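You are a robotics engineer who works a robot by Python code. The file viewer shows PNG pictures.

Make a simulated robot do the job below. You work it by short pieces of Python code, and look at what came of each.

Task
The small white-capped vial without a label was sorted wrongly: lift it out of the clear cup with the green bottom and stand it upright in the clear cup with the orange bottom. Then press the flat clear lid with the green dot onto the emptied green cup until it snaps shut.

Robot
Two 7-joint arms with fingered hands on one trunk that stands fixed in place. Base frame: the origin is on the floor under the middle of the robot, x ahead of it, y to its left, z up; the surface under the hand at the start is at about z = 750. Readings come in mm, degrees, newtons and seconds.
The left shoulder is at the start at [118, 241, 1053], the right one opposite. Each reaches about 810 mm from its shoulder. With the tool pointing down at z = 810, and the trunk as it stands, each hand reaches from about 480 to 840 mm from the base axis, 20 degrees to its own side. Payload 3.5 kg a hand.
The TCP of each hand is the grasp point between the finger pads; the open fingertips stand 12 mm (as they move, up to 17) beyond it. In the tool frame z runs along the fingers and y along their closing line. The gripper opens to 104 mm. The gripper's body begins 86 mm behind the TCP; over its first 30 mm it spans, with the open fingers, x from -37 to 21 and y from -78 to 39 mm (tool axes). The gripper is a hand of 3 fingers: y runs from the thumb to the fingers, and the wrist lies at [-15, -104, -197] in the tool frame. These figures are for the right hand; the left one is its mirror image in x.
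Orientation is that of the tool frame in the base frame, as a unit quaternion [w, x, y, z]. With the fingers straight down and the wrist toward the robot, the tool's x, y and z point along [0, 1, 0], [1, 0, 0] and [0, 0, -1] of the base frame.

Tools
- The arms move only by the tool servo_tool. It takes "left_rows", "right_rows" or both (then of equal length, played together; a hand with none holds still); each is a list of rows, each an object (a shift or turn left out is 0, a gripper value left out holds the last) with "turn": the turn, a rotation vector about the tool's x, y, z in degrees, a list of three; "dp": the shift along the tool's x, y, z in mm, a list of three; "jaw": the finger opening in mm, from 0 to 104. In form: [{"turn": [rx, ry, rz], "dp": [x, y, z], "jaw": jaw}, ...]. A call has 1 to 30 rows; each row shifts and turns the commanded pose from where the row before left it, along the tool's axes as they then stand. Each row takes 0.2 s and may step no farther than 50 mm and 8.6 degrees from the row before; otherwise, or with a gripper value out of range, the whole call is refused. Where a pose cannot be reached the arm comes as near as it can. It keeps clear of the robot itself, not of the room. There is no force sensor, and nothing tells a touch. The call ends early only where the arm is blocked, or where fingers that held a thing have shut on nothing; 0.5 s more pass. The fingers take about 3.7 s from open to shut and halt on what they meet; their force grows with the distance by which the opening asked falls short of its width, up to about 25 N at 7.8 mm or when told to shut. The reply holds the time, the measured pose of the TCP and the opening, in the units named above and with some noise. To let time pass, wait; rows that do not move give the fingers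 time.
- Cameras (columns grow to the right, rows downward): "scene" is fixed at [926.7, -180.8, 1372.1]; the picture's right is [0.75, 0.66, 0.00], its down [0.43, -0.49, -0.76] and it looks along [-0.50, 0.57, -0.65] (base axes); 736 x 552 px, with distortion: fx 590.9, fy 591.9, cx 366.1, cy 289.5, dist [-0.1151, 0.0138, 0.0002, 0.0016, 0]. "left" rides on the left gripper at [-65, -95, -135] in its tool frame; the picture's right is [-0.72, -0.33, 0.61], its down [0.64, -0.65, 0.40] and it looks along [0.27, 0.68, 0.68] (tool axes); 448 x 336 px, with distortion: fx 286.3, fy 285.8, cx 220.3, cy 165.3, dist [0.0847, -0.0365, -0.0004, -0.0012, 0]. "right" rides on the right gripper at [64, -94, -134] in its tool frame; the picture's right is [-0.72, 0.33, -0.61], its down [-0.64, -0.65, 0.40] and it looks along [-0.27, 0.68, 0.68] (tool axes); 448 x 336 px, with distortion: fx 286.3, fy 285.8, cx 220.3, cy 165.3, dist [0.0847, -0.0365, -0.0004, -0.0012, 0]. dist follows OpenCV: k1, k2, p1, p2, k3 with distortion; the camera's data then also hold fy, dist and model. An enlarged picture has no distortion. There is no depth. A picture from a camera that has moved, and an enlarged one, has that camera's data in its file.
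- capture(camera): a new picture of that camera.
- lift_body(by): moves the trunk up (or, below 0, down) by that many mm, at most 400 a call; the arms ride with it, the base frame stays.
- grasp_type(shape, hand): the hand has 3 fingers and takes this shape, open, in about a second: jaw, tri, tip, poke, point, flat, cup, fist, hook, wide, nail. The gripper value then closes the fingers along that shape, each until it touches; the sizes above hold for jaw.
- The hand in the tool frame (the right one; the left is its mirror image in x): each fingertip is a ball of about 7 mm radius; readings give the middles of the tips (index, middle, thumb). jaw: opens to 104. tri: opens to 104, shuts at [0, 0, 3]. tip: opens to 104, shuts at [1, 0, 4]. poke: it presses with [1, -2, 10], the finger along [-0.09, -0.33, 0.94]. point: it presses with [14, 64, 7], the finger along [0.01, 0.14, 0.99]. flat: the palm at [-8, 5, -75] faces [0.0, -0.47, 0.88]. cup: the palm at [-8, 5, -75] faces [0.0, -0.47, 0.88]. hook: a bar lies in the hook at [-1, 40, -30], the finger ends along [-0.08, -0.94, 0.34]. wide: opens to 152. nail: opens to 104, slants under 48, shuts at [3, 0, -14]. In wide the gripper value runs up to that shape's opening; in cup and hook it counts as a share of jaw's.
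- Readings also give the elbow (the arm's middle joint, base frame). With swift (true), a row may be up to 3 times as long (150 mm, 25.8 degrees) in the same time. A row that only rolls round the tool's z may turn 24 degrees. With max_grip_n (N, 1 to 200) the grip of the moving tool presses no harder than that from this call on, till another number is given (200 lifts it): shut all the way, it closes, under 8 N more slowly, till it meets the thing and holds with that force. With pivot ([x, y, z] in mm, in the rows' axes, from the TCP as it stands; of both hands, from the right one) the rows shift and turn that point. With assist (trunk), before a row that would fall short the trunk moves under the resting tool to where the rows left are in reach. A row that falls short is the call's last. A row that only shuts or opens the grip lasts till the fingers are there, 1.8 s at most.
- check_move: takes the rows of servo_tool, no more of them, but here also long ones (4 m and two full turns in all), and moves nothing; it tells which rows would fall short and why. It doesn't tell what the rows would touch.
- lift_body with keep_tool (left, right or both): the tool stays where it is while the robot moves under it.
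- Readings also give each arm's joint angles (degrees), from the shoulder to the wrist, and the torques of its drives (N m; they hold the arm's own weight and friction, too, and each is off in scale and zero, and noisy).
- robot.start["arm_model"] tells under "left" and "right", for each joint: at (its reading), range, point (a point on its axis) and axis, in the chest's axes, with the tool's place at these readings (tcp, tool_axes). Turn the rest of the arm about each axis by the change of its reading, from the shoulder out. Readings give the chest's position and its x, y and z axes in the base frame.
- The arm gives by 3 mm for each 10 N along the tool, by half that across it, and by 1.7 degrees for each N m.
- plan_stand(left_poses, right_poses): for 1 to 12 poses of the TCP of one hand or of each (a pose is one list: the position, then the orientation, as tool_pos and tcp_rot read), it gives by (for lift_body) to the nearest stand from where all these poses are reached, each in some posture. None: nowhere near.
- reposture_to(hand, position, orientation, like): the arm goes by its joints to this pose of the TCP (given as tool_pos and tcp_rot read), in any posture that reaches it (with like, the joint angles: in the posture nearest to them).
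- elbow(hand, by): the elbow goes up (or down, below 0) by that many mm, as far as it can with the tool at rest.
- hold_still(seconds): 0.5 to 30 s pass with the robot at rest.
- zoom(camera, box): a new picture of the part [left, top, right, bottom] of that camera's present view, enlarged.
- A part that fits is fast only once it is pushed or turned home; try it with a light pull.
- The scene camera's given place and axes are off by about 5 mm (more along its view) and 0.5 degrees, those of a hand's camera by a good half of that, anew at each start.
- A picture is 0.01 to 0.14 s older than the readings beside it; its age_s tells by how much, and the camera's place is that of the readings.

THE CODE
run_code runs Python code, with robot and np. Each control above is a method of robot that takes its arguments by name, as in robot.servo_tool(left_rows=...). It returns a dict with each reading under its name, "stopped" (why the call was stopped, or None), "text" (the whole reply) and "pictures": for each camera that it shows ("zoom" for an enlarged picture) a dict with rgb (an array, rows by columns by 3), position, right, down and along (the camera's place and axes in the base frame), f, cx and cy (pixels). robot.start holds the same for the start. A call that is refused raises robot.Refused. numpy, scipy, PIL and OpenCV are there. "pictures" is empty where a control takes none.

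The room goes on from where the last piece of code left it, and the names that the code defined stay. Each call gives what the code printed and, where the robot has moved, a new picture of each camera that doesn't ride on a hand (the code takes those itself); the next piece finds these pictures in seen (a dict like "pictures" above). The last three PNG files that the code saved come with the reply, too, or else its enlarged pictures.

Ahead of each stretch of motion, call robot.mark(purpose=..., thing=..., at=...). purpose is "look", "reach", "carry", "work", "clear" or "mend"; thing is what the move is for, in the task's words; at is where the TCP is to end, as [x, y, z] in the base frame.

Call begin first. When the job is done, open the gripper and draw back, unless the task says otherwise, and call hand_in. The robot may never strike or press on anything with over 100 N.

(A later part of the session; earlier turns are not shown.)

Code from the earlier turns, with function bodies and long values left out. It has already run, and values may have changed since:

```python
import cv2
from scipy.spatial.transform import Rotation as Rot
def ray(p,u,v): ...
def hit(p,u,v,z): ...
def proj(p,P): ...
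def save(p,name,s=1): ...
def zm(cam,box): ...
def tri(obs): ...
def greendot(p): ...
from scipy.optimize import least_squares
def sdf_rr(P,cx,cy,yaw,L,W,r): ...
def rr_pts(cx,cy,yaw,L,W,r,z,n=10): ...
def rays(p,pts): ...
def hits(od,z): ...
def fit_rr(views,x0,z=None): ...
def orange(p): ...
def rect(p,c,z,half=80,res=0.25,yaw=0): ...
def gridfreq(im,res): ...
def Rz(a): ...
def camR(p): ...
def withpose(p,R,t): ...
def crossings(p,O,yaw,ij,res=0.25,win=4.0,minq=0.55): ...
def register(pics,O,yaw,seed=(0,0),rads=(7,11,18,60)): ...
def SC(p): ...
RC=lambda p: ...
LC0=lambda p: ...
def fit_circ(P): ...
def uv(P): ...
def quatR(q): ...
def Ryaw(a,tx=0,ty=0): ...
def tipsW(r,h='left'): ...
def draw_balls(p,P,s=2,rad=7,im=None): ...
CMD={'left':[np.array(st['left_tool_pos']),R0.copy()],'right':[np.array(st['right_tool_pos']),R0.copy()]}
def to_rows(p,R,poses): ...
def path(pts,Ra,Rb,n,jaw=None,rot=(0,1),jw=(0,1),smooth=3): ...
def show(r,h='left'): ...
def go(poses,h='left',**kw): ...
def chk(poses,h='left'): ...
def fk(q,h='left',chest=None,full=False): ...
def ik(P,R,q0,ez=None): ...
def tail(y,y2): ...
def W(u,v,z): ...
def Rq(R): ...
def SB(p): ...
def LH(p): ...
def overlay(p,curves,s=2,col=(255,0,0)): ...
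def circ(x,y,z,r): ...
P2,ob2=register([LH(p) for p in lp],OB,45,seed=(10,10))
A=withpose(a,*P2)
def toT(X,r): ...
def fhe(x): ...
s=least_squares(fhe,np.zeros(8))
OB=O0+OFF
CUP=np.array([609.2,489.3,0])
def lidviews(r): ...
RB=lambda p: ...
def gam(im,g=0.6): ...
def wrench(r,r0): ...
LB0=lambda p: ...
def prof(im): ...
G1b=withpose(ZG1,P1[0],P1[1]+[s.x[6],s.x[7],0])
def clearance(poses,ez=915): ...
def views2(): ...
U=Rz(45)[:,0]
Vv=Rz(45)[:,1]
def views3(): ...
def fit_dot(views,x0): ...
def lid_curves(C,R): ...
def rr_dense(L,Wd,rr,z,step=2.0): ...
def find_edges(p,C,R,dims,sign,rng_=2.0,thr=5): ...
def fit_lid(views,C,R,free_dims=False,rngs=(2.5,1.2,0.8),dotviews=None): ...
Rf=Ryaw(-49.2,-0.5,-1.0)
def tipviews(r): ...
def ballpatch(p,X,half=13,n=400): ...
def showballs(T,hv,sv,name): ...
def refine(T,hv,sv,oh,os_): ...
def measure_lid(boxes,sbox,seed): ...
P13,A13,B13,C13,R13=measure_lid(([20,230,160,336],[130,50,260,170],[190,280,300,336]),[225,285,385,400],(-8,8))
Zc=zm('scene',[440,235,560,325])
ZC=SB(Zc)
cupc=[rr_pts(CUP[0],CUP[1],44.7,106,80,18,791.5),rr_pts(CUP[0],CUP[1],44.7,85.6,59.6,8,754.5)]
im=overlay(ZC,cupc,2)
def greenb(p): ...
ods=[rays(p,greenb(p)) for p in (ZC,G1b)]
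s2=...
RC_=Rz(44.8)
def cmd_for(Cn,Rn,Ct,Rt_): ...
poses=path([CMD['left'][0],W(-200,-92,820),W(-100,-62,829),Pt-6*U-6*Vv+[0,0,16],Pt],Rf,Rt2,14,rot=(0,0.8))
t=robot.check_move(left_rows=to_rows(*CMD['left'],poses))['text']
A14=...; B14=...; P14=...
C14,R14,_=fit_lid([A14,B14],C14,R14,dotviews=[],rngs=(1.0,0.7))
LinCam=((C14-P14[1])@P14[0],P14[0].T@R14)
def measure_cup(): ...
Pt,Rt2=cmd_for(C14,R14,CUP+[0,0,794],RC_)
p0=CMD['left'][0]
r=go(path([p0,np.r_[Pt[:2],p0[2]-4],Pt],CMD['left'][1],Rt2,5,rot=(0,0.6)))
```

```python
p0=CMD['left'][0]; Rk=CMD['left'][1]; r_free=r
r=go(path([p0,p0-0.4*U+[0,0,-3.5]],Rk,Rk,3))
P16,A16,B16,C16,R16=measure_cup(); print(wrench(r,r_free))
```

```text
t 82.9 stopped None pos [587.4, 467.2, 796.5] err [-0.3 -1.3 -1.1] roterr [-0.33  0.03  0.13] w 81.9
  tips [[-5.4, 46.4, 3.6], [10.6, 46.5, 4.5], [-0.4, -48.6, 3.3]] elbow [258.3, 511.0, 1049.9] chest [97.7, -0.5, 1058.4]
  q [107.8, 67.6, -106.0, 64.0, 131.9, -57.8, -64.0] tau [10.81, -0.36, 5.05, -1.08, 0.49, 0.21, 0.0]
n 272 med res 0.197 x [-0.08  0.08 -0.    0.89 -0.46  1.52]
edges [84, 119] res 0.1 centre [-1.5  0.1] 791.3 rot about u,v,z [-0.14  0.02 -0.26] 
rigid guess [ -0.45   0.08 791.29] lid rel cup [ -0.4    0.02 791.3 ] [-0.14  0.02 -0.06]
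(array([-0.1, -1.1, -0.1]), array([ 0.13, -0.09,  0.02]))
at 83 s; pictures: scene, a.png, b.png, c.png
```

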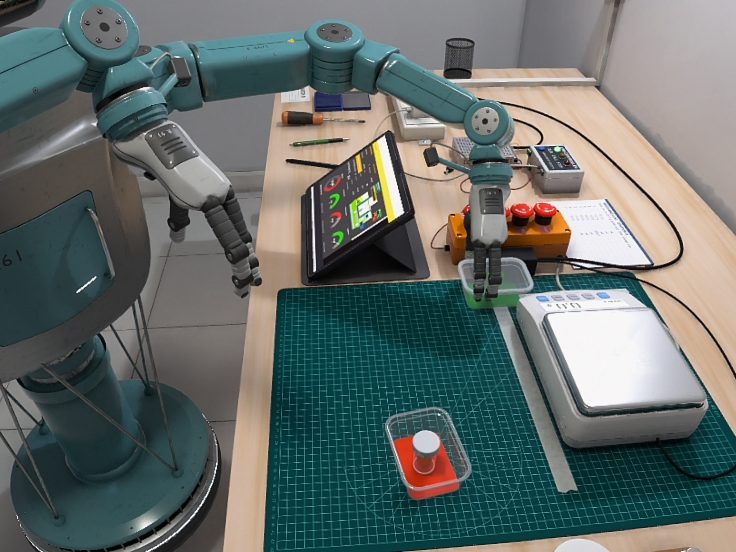

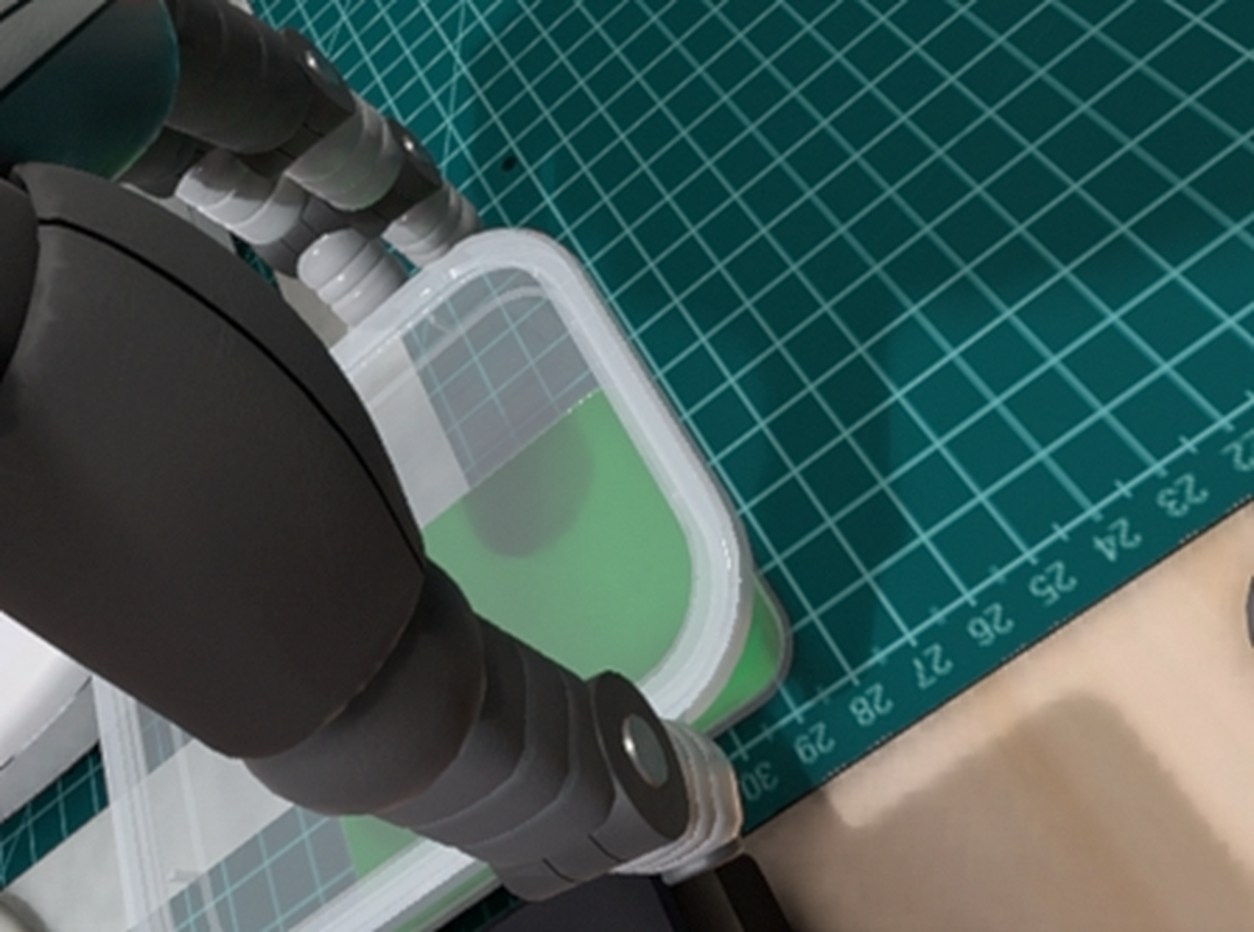

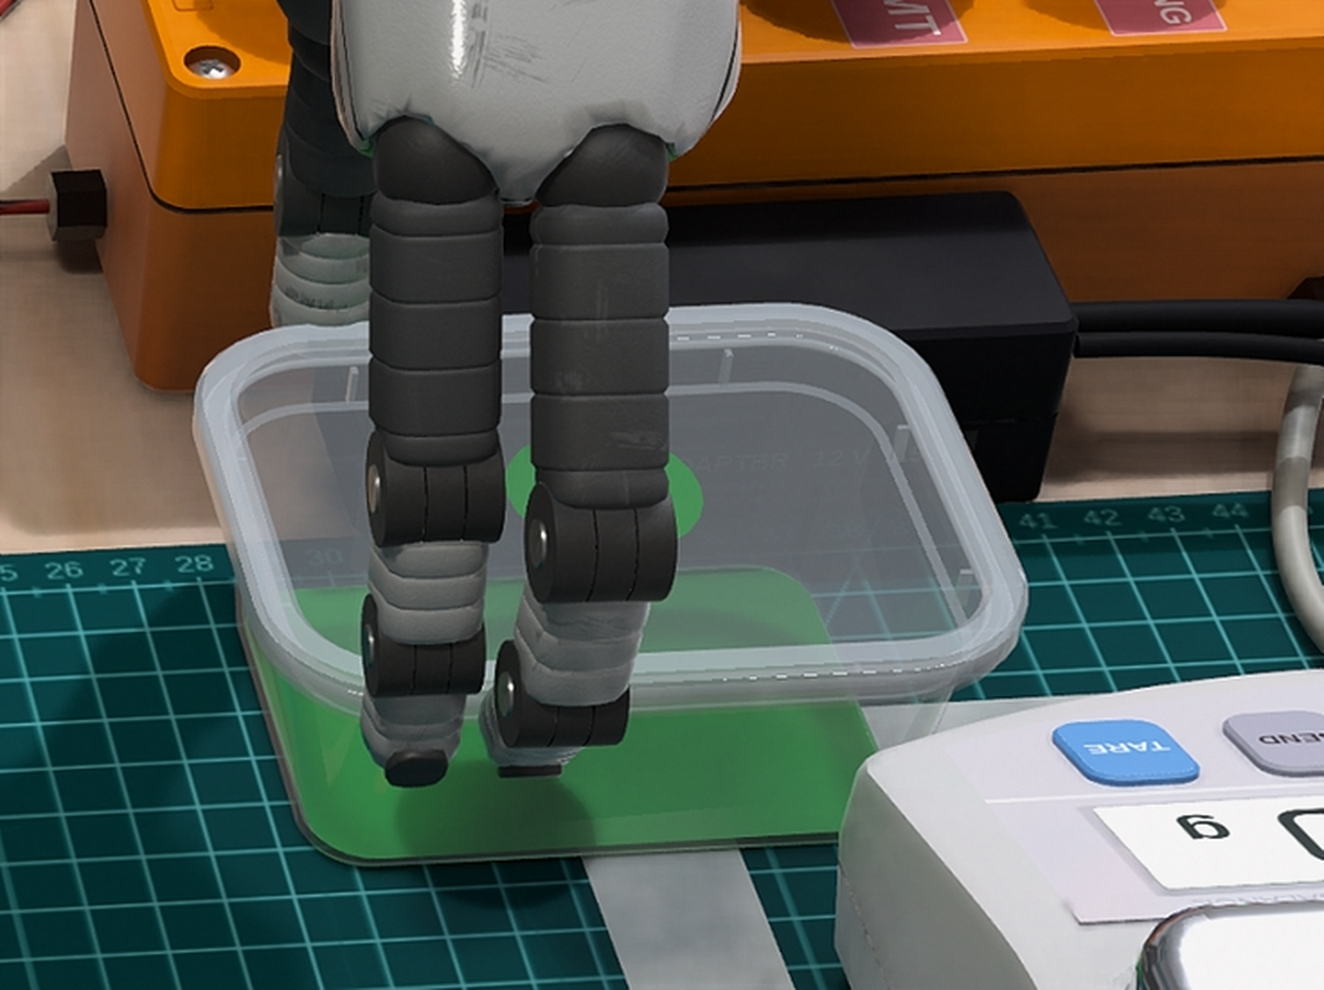

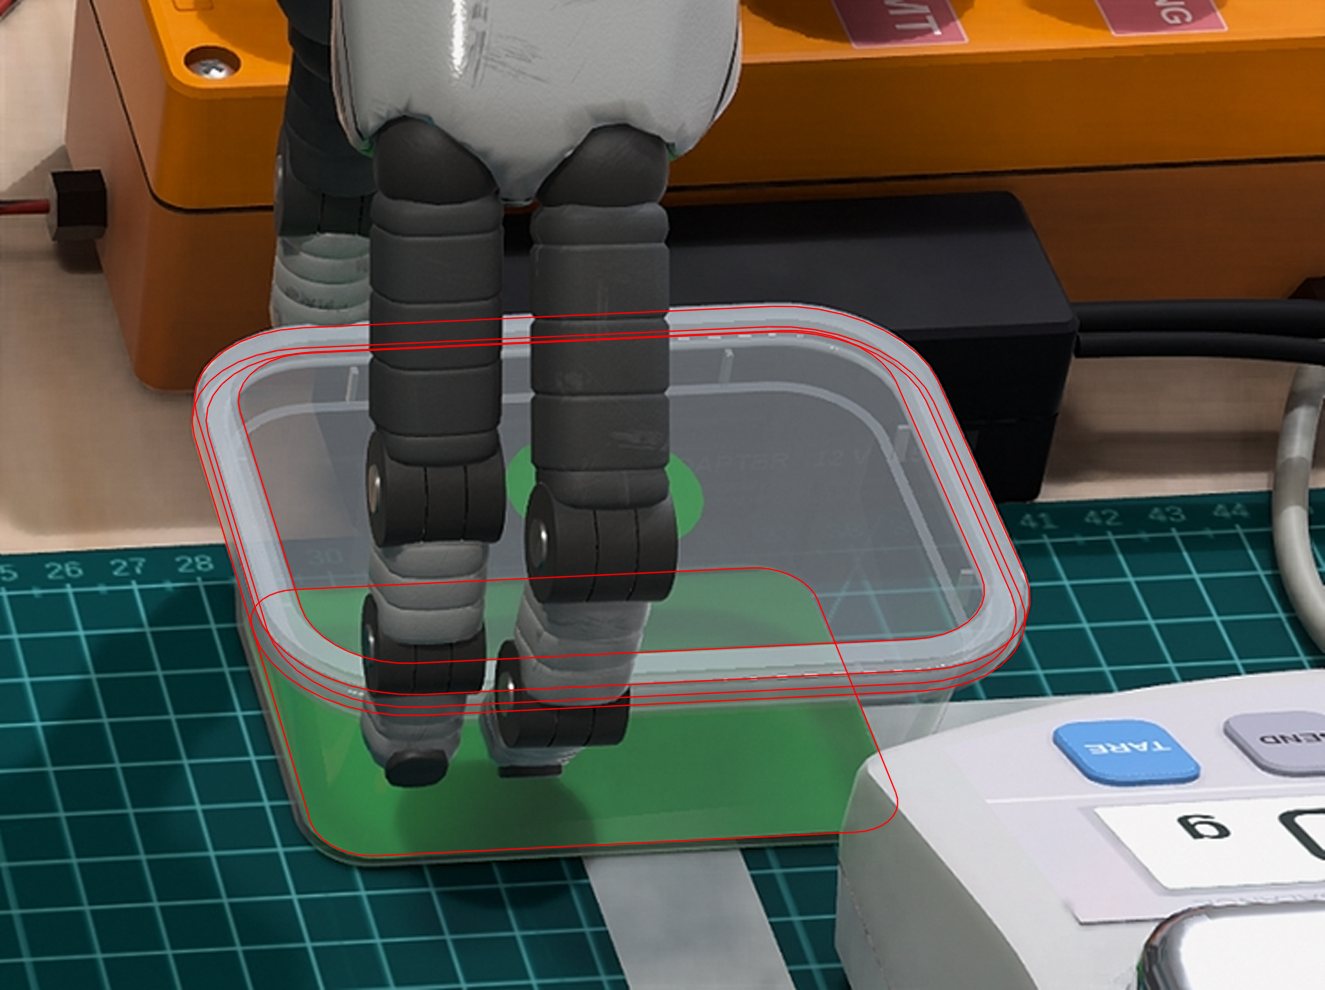

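```python
p0=CMD['left'][0]
r=go(path([p0,p0+[0,0,-1.5]],Rk,Rk,2))
P17,A17,B17,C17,R17=measure_cup(); print(wrench(r,r_free))
if np.linalg.norm((C17-C16)[:2])<1.5:
    robot.mark(purpose='clear',thing='flat clear lid with the green dot',at=[float(x) for x in CMD['left'][0]+[0,0,20]])
    r=go([(CMD['left'][0],Rk,93)],max_grip_n=200)
    P18,A18,B18,C18,R18=measure_cup()
```

```text
t 83.4 stopped None pos [588.4, 468.7, 796.5] err [0.7 0.2 0.4] roterr [-0.34  0.03  0.03] w 82.6
  tips [[-6.9, 45.7, 4.3], [12.5, 47.0, 4.0], [-0.4, -48.6, 3.3]] elbow [259.7, 510.5, 1050.4] chest [97.7, -0.5, 1058.4]
  q [107.6, 67.5, -105.9, 63.9, 131.9, -57.8, -64.1] tau [10.36, -0.6, 4.65, -1.03, 0.43, 0.28, 0.02]
n 267 med res 0.201 x [-0.04  0.08 -0.01  1.92 -0.38  0.71]
edges [80, 108] res 0.2 centre [-1.5 -0.1] 790.22 rot about u,v,z [-1.66  0.88 -0.89] 
rigid guess [ -0.43  -0.05 790.35] lid rel cup [ -0.49  -0.18 790.22] [-1.66  0.87 -0.69]
(array([-0.4, -0.5,  1.3]), array([ 0.12, -0.11, -0.01]))
t 84.6 stopped None pos [588.4, 468.7, 796.2] err [0.7 0.2 0.1] roterr [-0.34  0.03  0.03] w 93.3
  tips [[-7.2, 51.8, 5.2], [10.6, 52.3, 4.5], [-0.2, -53.8, 2.9]] elbow [259.7, 510.5, 1050.4] chest [97.7, -0.5, 1058.4]
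  q [107.6, 67.5, -105.9, 63.9, 131.9, -57.7, -64.1] tau [11.25, 0.27, 5.06, -0.99, 0.44, 0.25, 0.05]
n 268 med res 0.202 x [-0.04  0.08 -0.01  1.94 -0.36  0.79]
edges [85, 121] res 0.12 centre [-1.2  0.2] 790.93 rot about u,v,z [-0.07  0.   -0.05] 
rigid guess [ -0.39  -0.01 790.12] lid rel cup [ -0.14   0.13 790.93] [-0.07  0.    0.15]
at 85 s; pictures: scene, a.png, b.png, c.png
```

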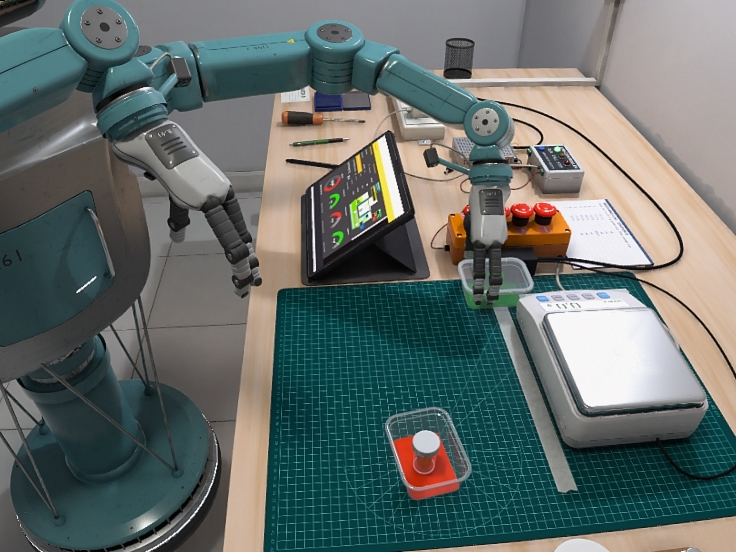

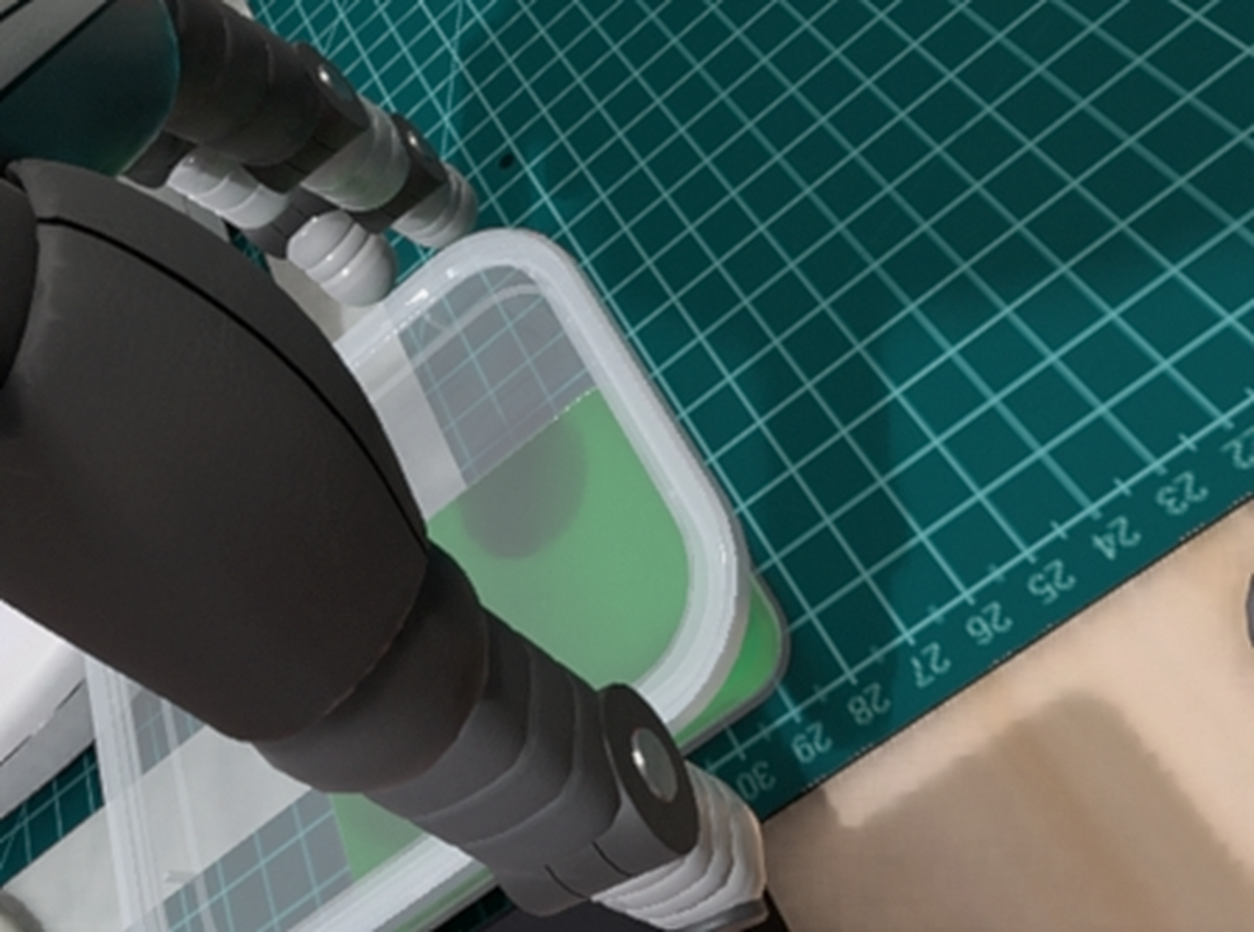

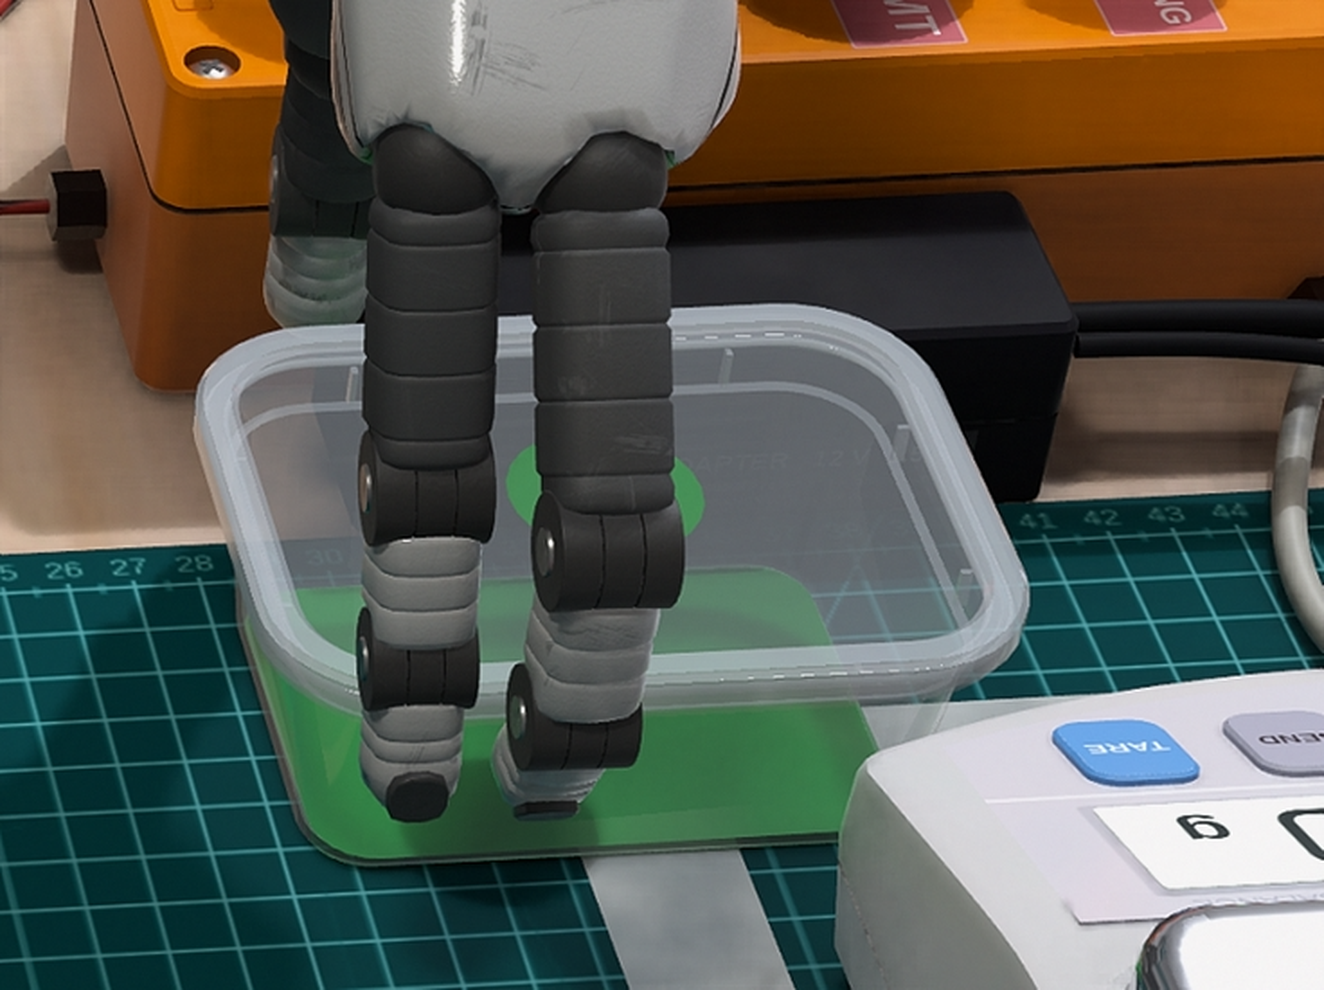

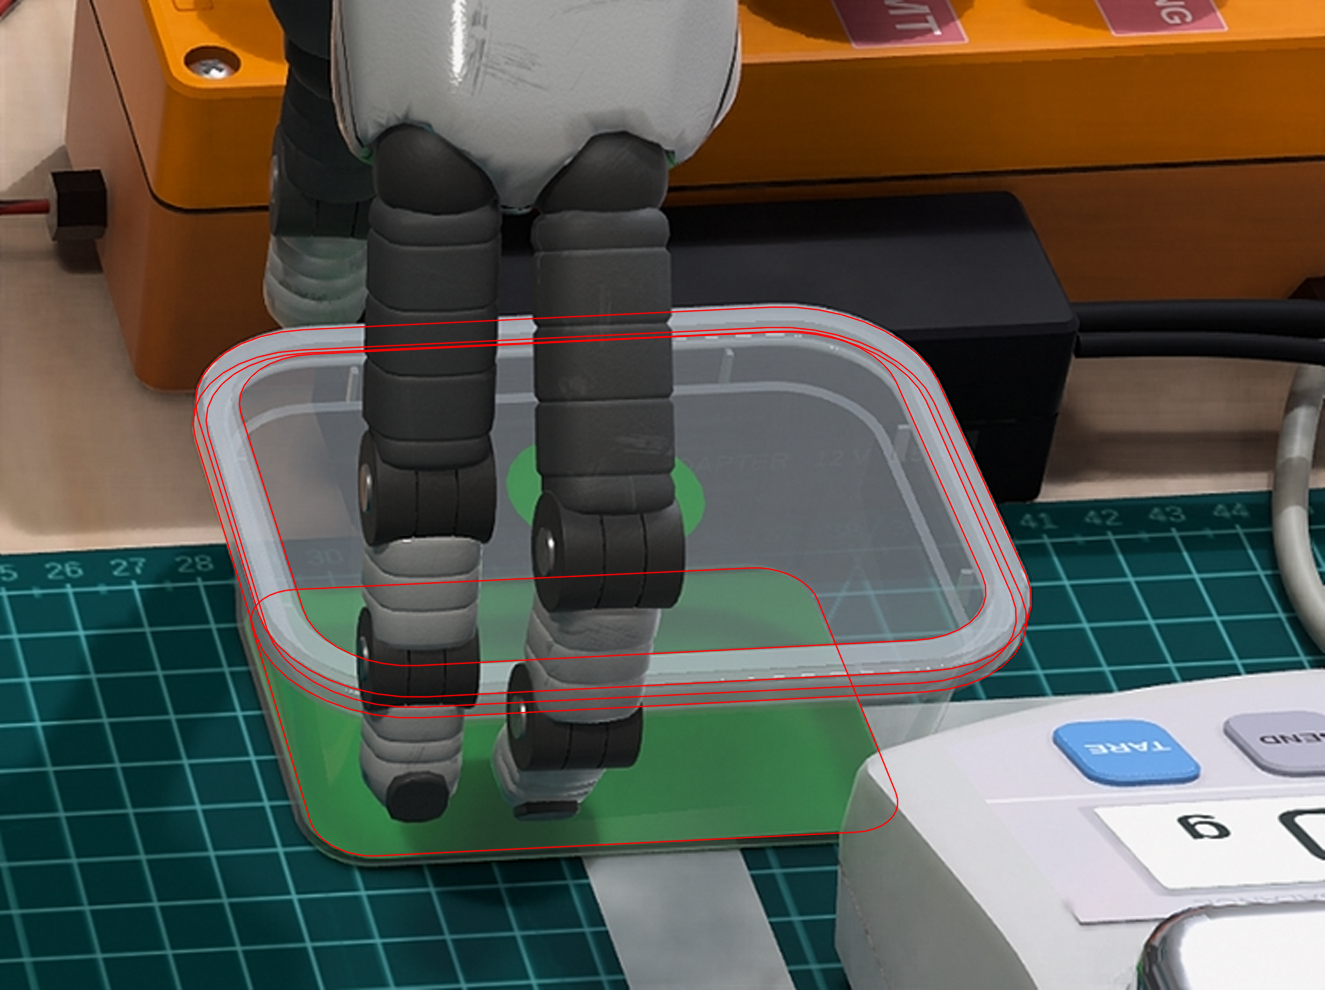

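```python
p0=CMD['left'][0]; Rpr=Ryaw(-45.5,-0.5,0)
Cc_=C18*[1,1,0]; Pp=Cc_-1.7*U
poses=path([p0,p0+[0,0,12],p0+[0,0,22],Pp+[0,0,819],Pp+[0,0,811]],Rk,Rpr,12)
poses=[(p,R,None if p[2]<812 and i<6 else 38) for i,(p,R,_) in enumerate(poses)]
print([(np.round(np.r_[uv(q[0]),q[0][2]]).tolist(),q[2]) for q in poses])
robot.mark(purpose='work',thing='flat clear lid with the green dot',at=[float(Pp[0]),float(Pp[1]),803])
r=go(poses); r_free=r
def lid_on_cup(Cg,Rg_):
    lp_=[zm('left',bb) for bb in ([260,60,420,180],[288,0,448,120],[320,110,448,206],[340,190,448,271])]
    P,_=register([LH(p) for p in lp_],OB,45,seed=(10,10))
    A=withpose(zm('left',[170,90,410,336]),*P); B=SB(zm('scene',[440,230,560,320]))
    C,R,_=fit_lid([A,B],Cg,Rg_,dotviews=[],rngs=(2.5,1.5,1.0,0.7))
    print('lid rel cup',np.round((C-CUP)@RC_,2),np.round(Rot.from_matrix(RC_.T@R).as_rotvec(degrees=True),2))
    save(overlay(A,lid_curves(C,R),2.5),'a.png'); save(B,'b.png',1.8); save(overlay(B,lid_curves(C18,R18),1.8),'c.png')
    return P,A,B,C,R
r=go(path([CMD['left'][0],Pp+[0,0,795]],Rpr,Rpr,6)); print(wrench(r,r_free))
P19,A19,B19,C19,R19=lid_on_cup(C18-[0,0,1.5],R18)
```

```text
[([-31.0, 1.0, 797.0], None), ([-31.0, 1.0, 800.0], None), ([-31.0, 1.0, 804.0], None), ([-31.0, 1.0, 810.0], None), ([-30.0, 0.0, 816.0], 38), ([-24.0, 0.0, 818.0], 38), ([-18.0, 0.0, 819.0], 38), ([-11.0, 0.0, 819.0], 38), ([-5.0, 0.0, 818.0], 38), ([-3.0, 0.0, 814.0], 38), ([-3.0, 0.0, 812.0], 38), ([-3.0, 0.0, 811.0], 38)]
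t 87.2 stopped None pos [607.7, 488.9, 810.4] err [-0.1  0.8 -0.6] roterr [-0.22 -0.05  0.34] w 38.6
  tips [[-6.8, 24.4, 3.0], [11.0, 26.5, 3.7], [0.1, -25.7, 1.2]] elbow [279.3, 497.3, 1055.3] chest [97.7, -0.5, 1058.5]
  q [108.9, 63.2, -106.7, 53.8, 134.8, -61.4, -68.6] tau [11.47, -0.59, 4.82, -1.01, 0.52, 0.21, 0.01]
t 88.5 stopped None pos [608.4, 486.0, 805.3] err [ 0.6 -2.1 10.3] roterr [0.05 0.19 0.09] w 39.5
  tips [[-6.0, 26.1, 2.1], [11.0, 26.5, 3.7], [0.2, -27.2, 3.1]] elbow [285.6, 495.3, 1049.5] chest [98.0, -1.2, 1059.3]
  q [107.5, 62.3, -106.1, 52.8, 134.9, -60.9, -68.9] tau [2.35, -1.24, -0.47, 0.27, -0.88, 0.2, -0.18]
(array([-0.8,  2.8, 19.7]), array([ 0.13,  0.07, -0.04]))
n 239 med res 0.257 x [-0.14  0.07 -0.02  1.17 -0.69  0.36]
edges [106, 132] res 0.1 centre [-1.2  0.1] 788.87 rot about u,v,z [-1.13 -0.24 -0.3 ] 
lid rel cup [ -0.16   0.01 788.87] [-1.13 -0.24 -0.1 ]
at 89 s; pictures: scene, a.png, b.png, c.png
```

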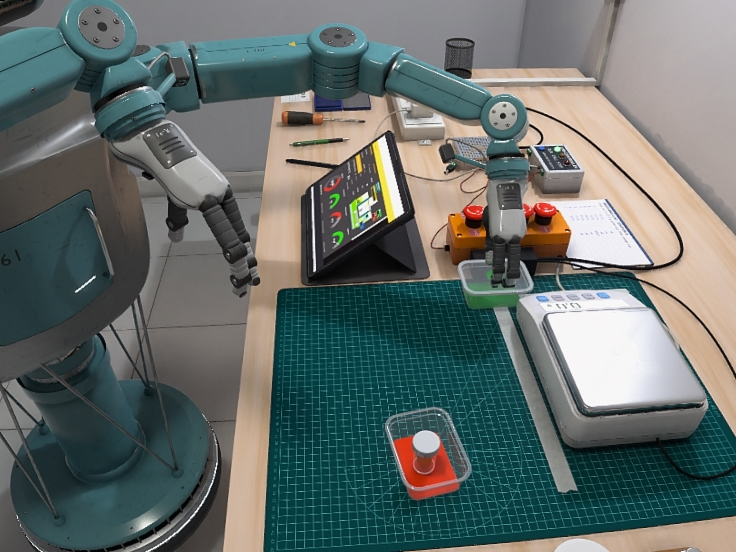

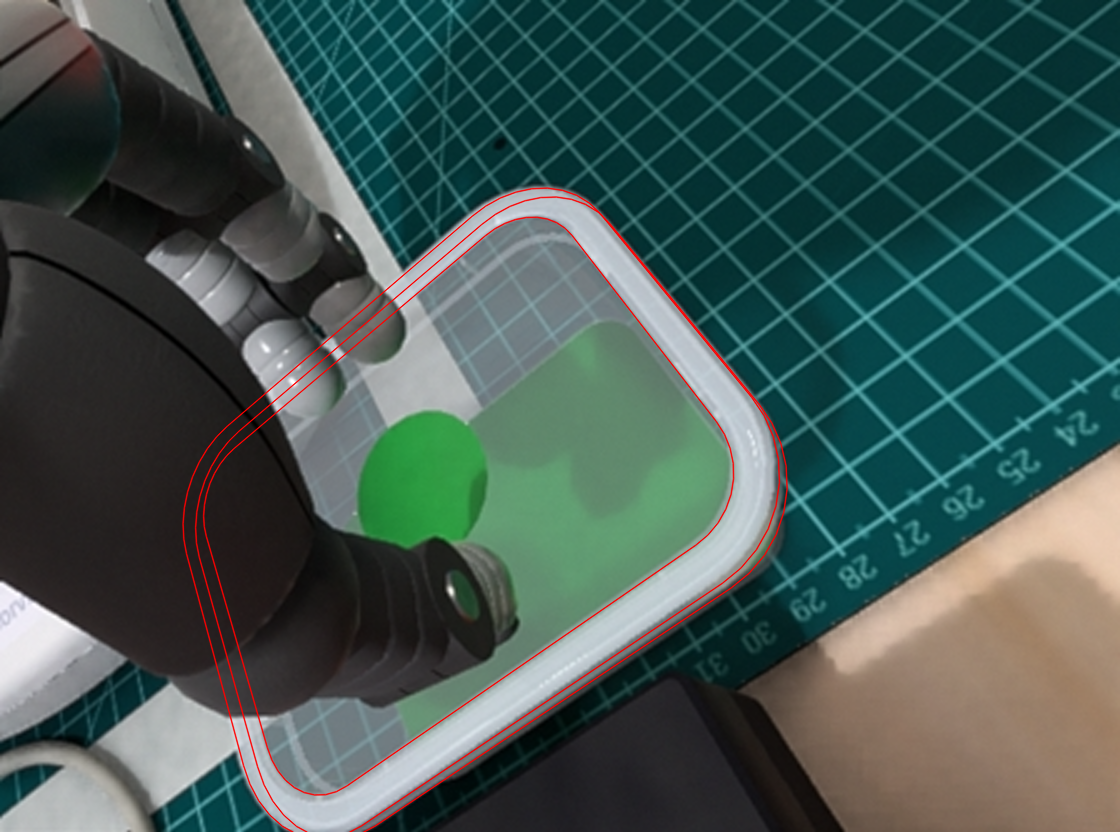

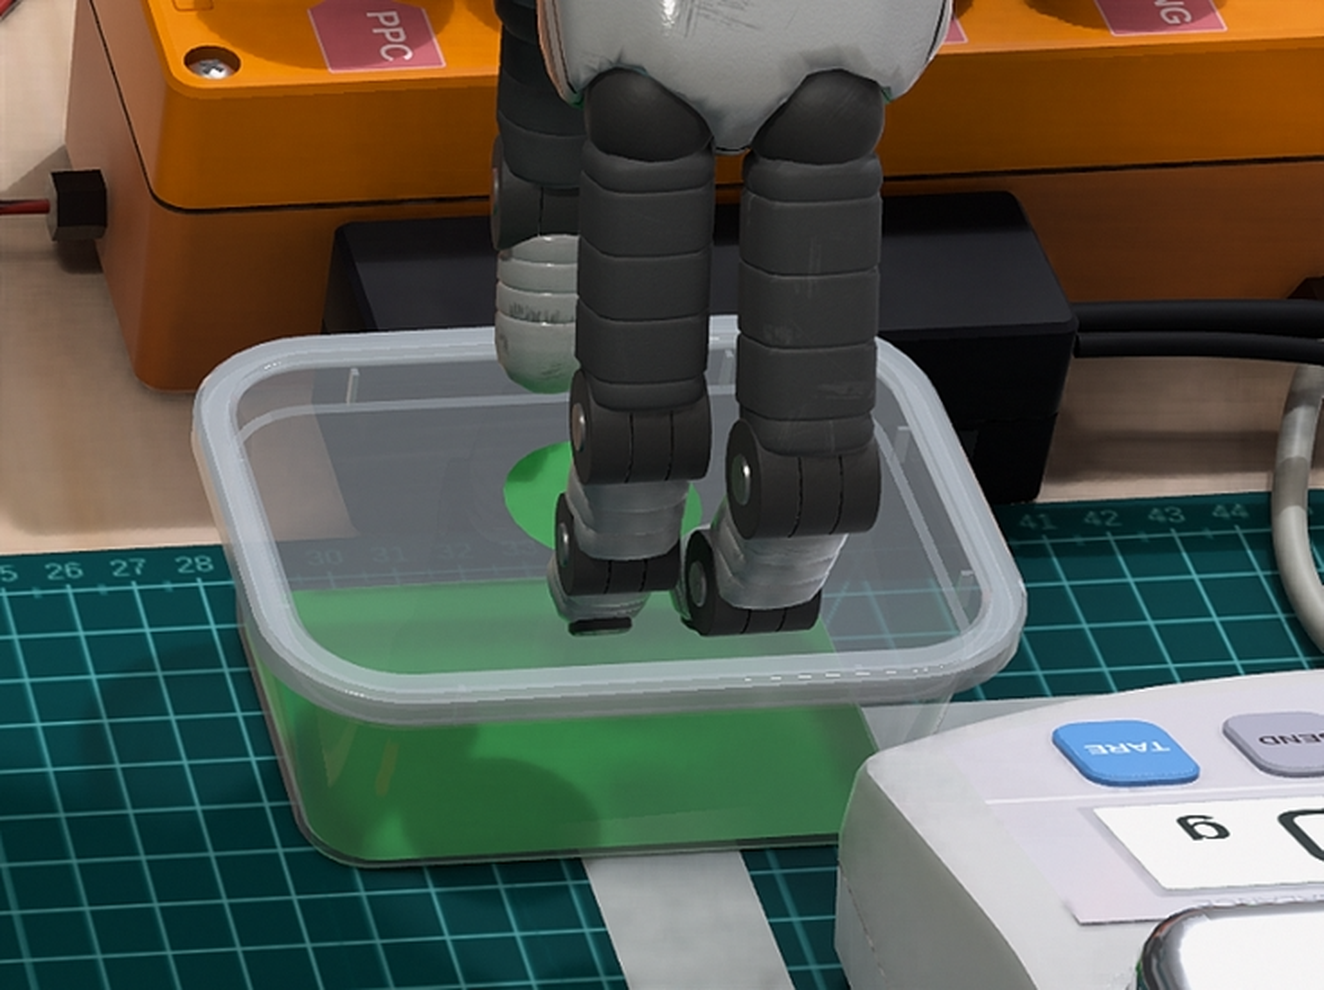

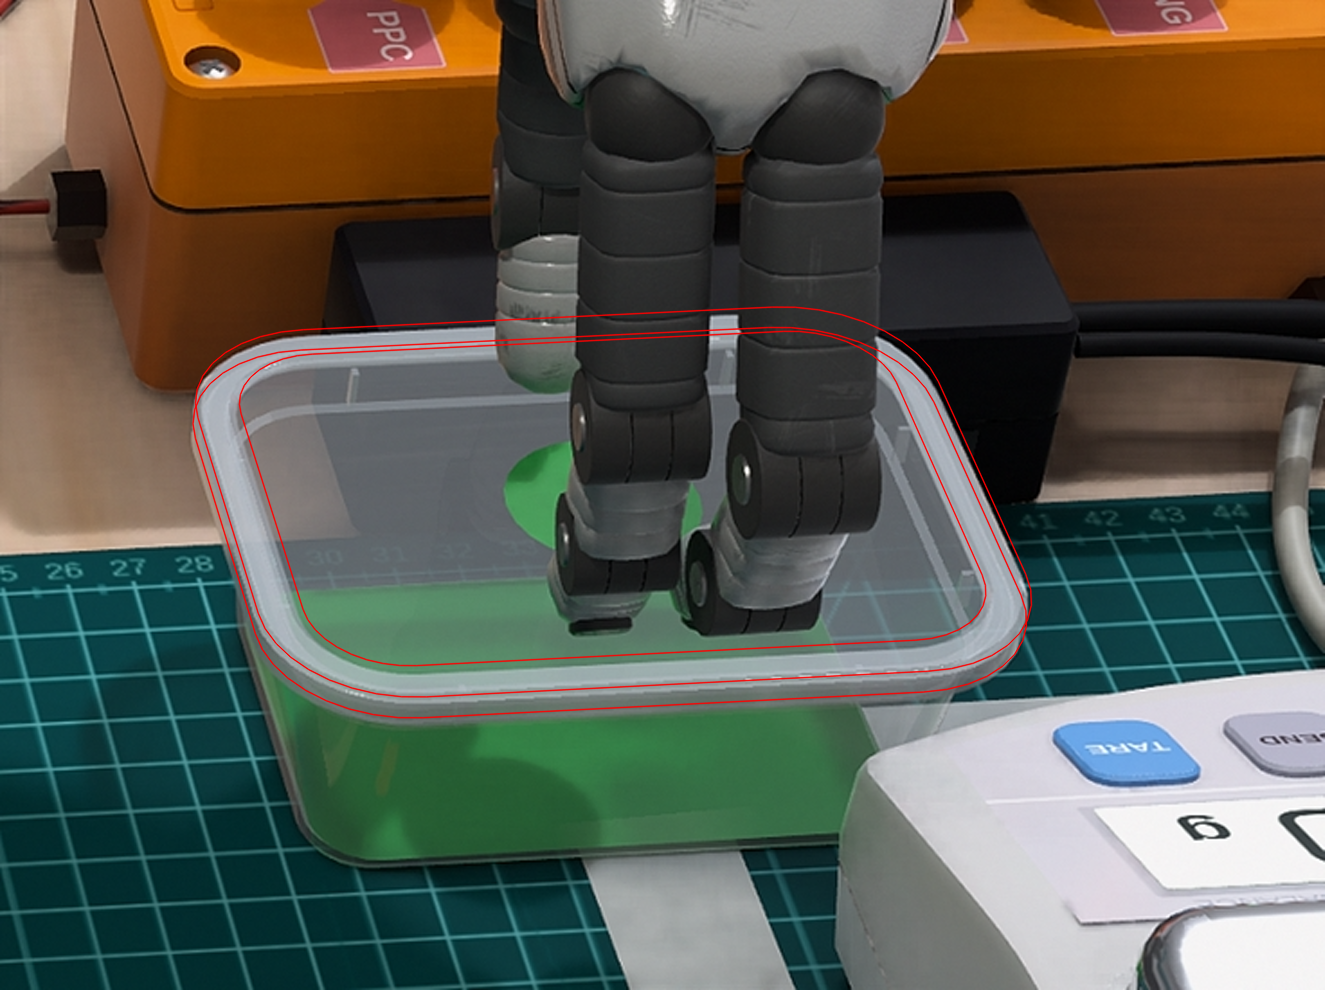

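```python
Rpr2=Ryaw(-45.5,1.0,0)
r=go(path([CMD['left'][0],Pp+1.0*Vv+[0,0,787]],Rpr,Rpr2,5)); print(wrench(r,r_free))
P20,A20,B20,C20,R20=lid_on_cup(C19-[0,0,0.5],R18)
```

```text
t 90.0 stopped None pos [609.4, 486.1, 806.6] err [ 2.3 -2.7 19.6] roterr [-0.73  0.23 -0.68] w 39.2
  tips [[-6.5, 24.6, 3.1], [10.7, 25.3, 3.0], [-0.1, -29.0, 2.9]] elbow [283.1, 495.1, 1049.4] chest [96.4, -1.7, 1059.7]
  q [107.7, 62.0, -106.3, 52.9, 133.9, -60.5, -67.6] tau [-3.17, -1.11, -5.42, 0.52, -2.51, -0.08, -0.33]
(array([-1.7,  2.6, 32.8]), array([-0.24,  0.17, -0.09]))
n 231 med res 0.264 x [-0.14 -0.06  0.14  0.23 -0.31  1.08]
edges [107, 134] res 0.09 centre [-1.1  0.1] 788.71 rot about u,v,z [-0.97 -0.29 -0.3 ] 
lid rel cup [ -0.08  -0.01 788.71] [-0.97 -0.29 -0.1 ]
at 90 s; pictures: scene, a.png, b.png, c.png
```

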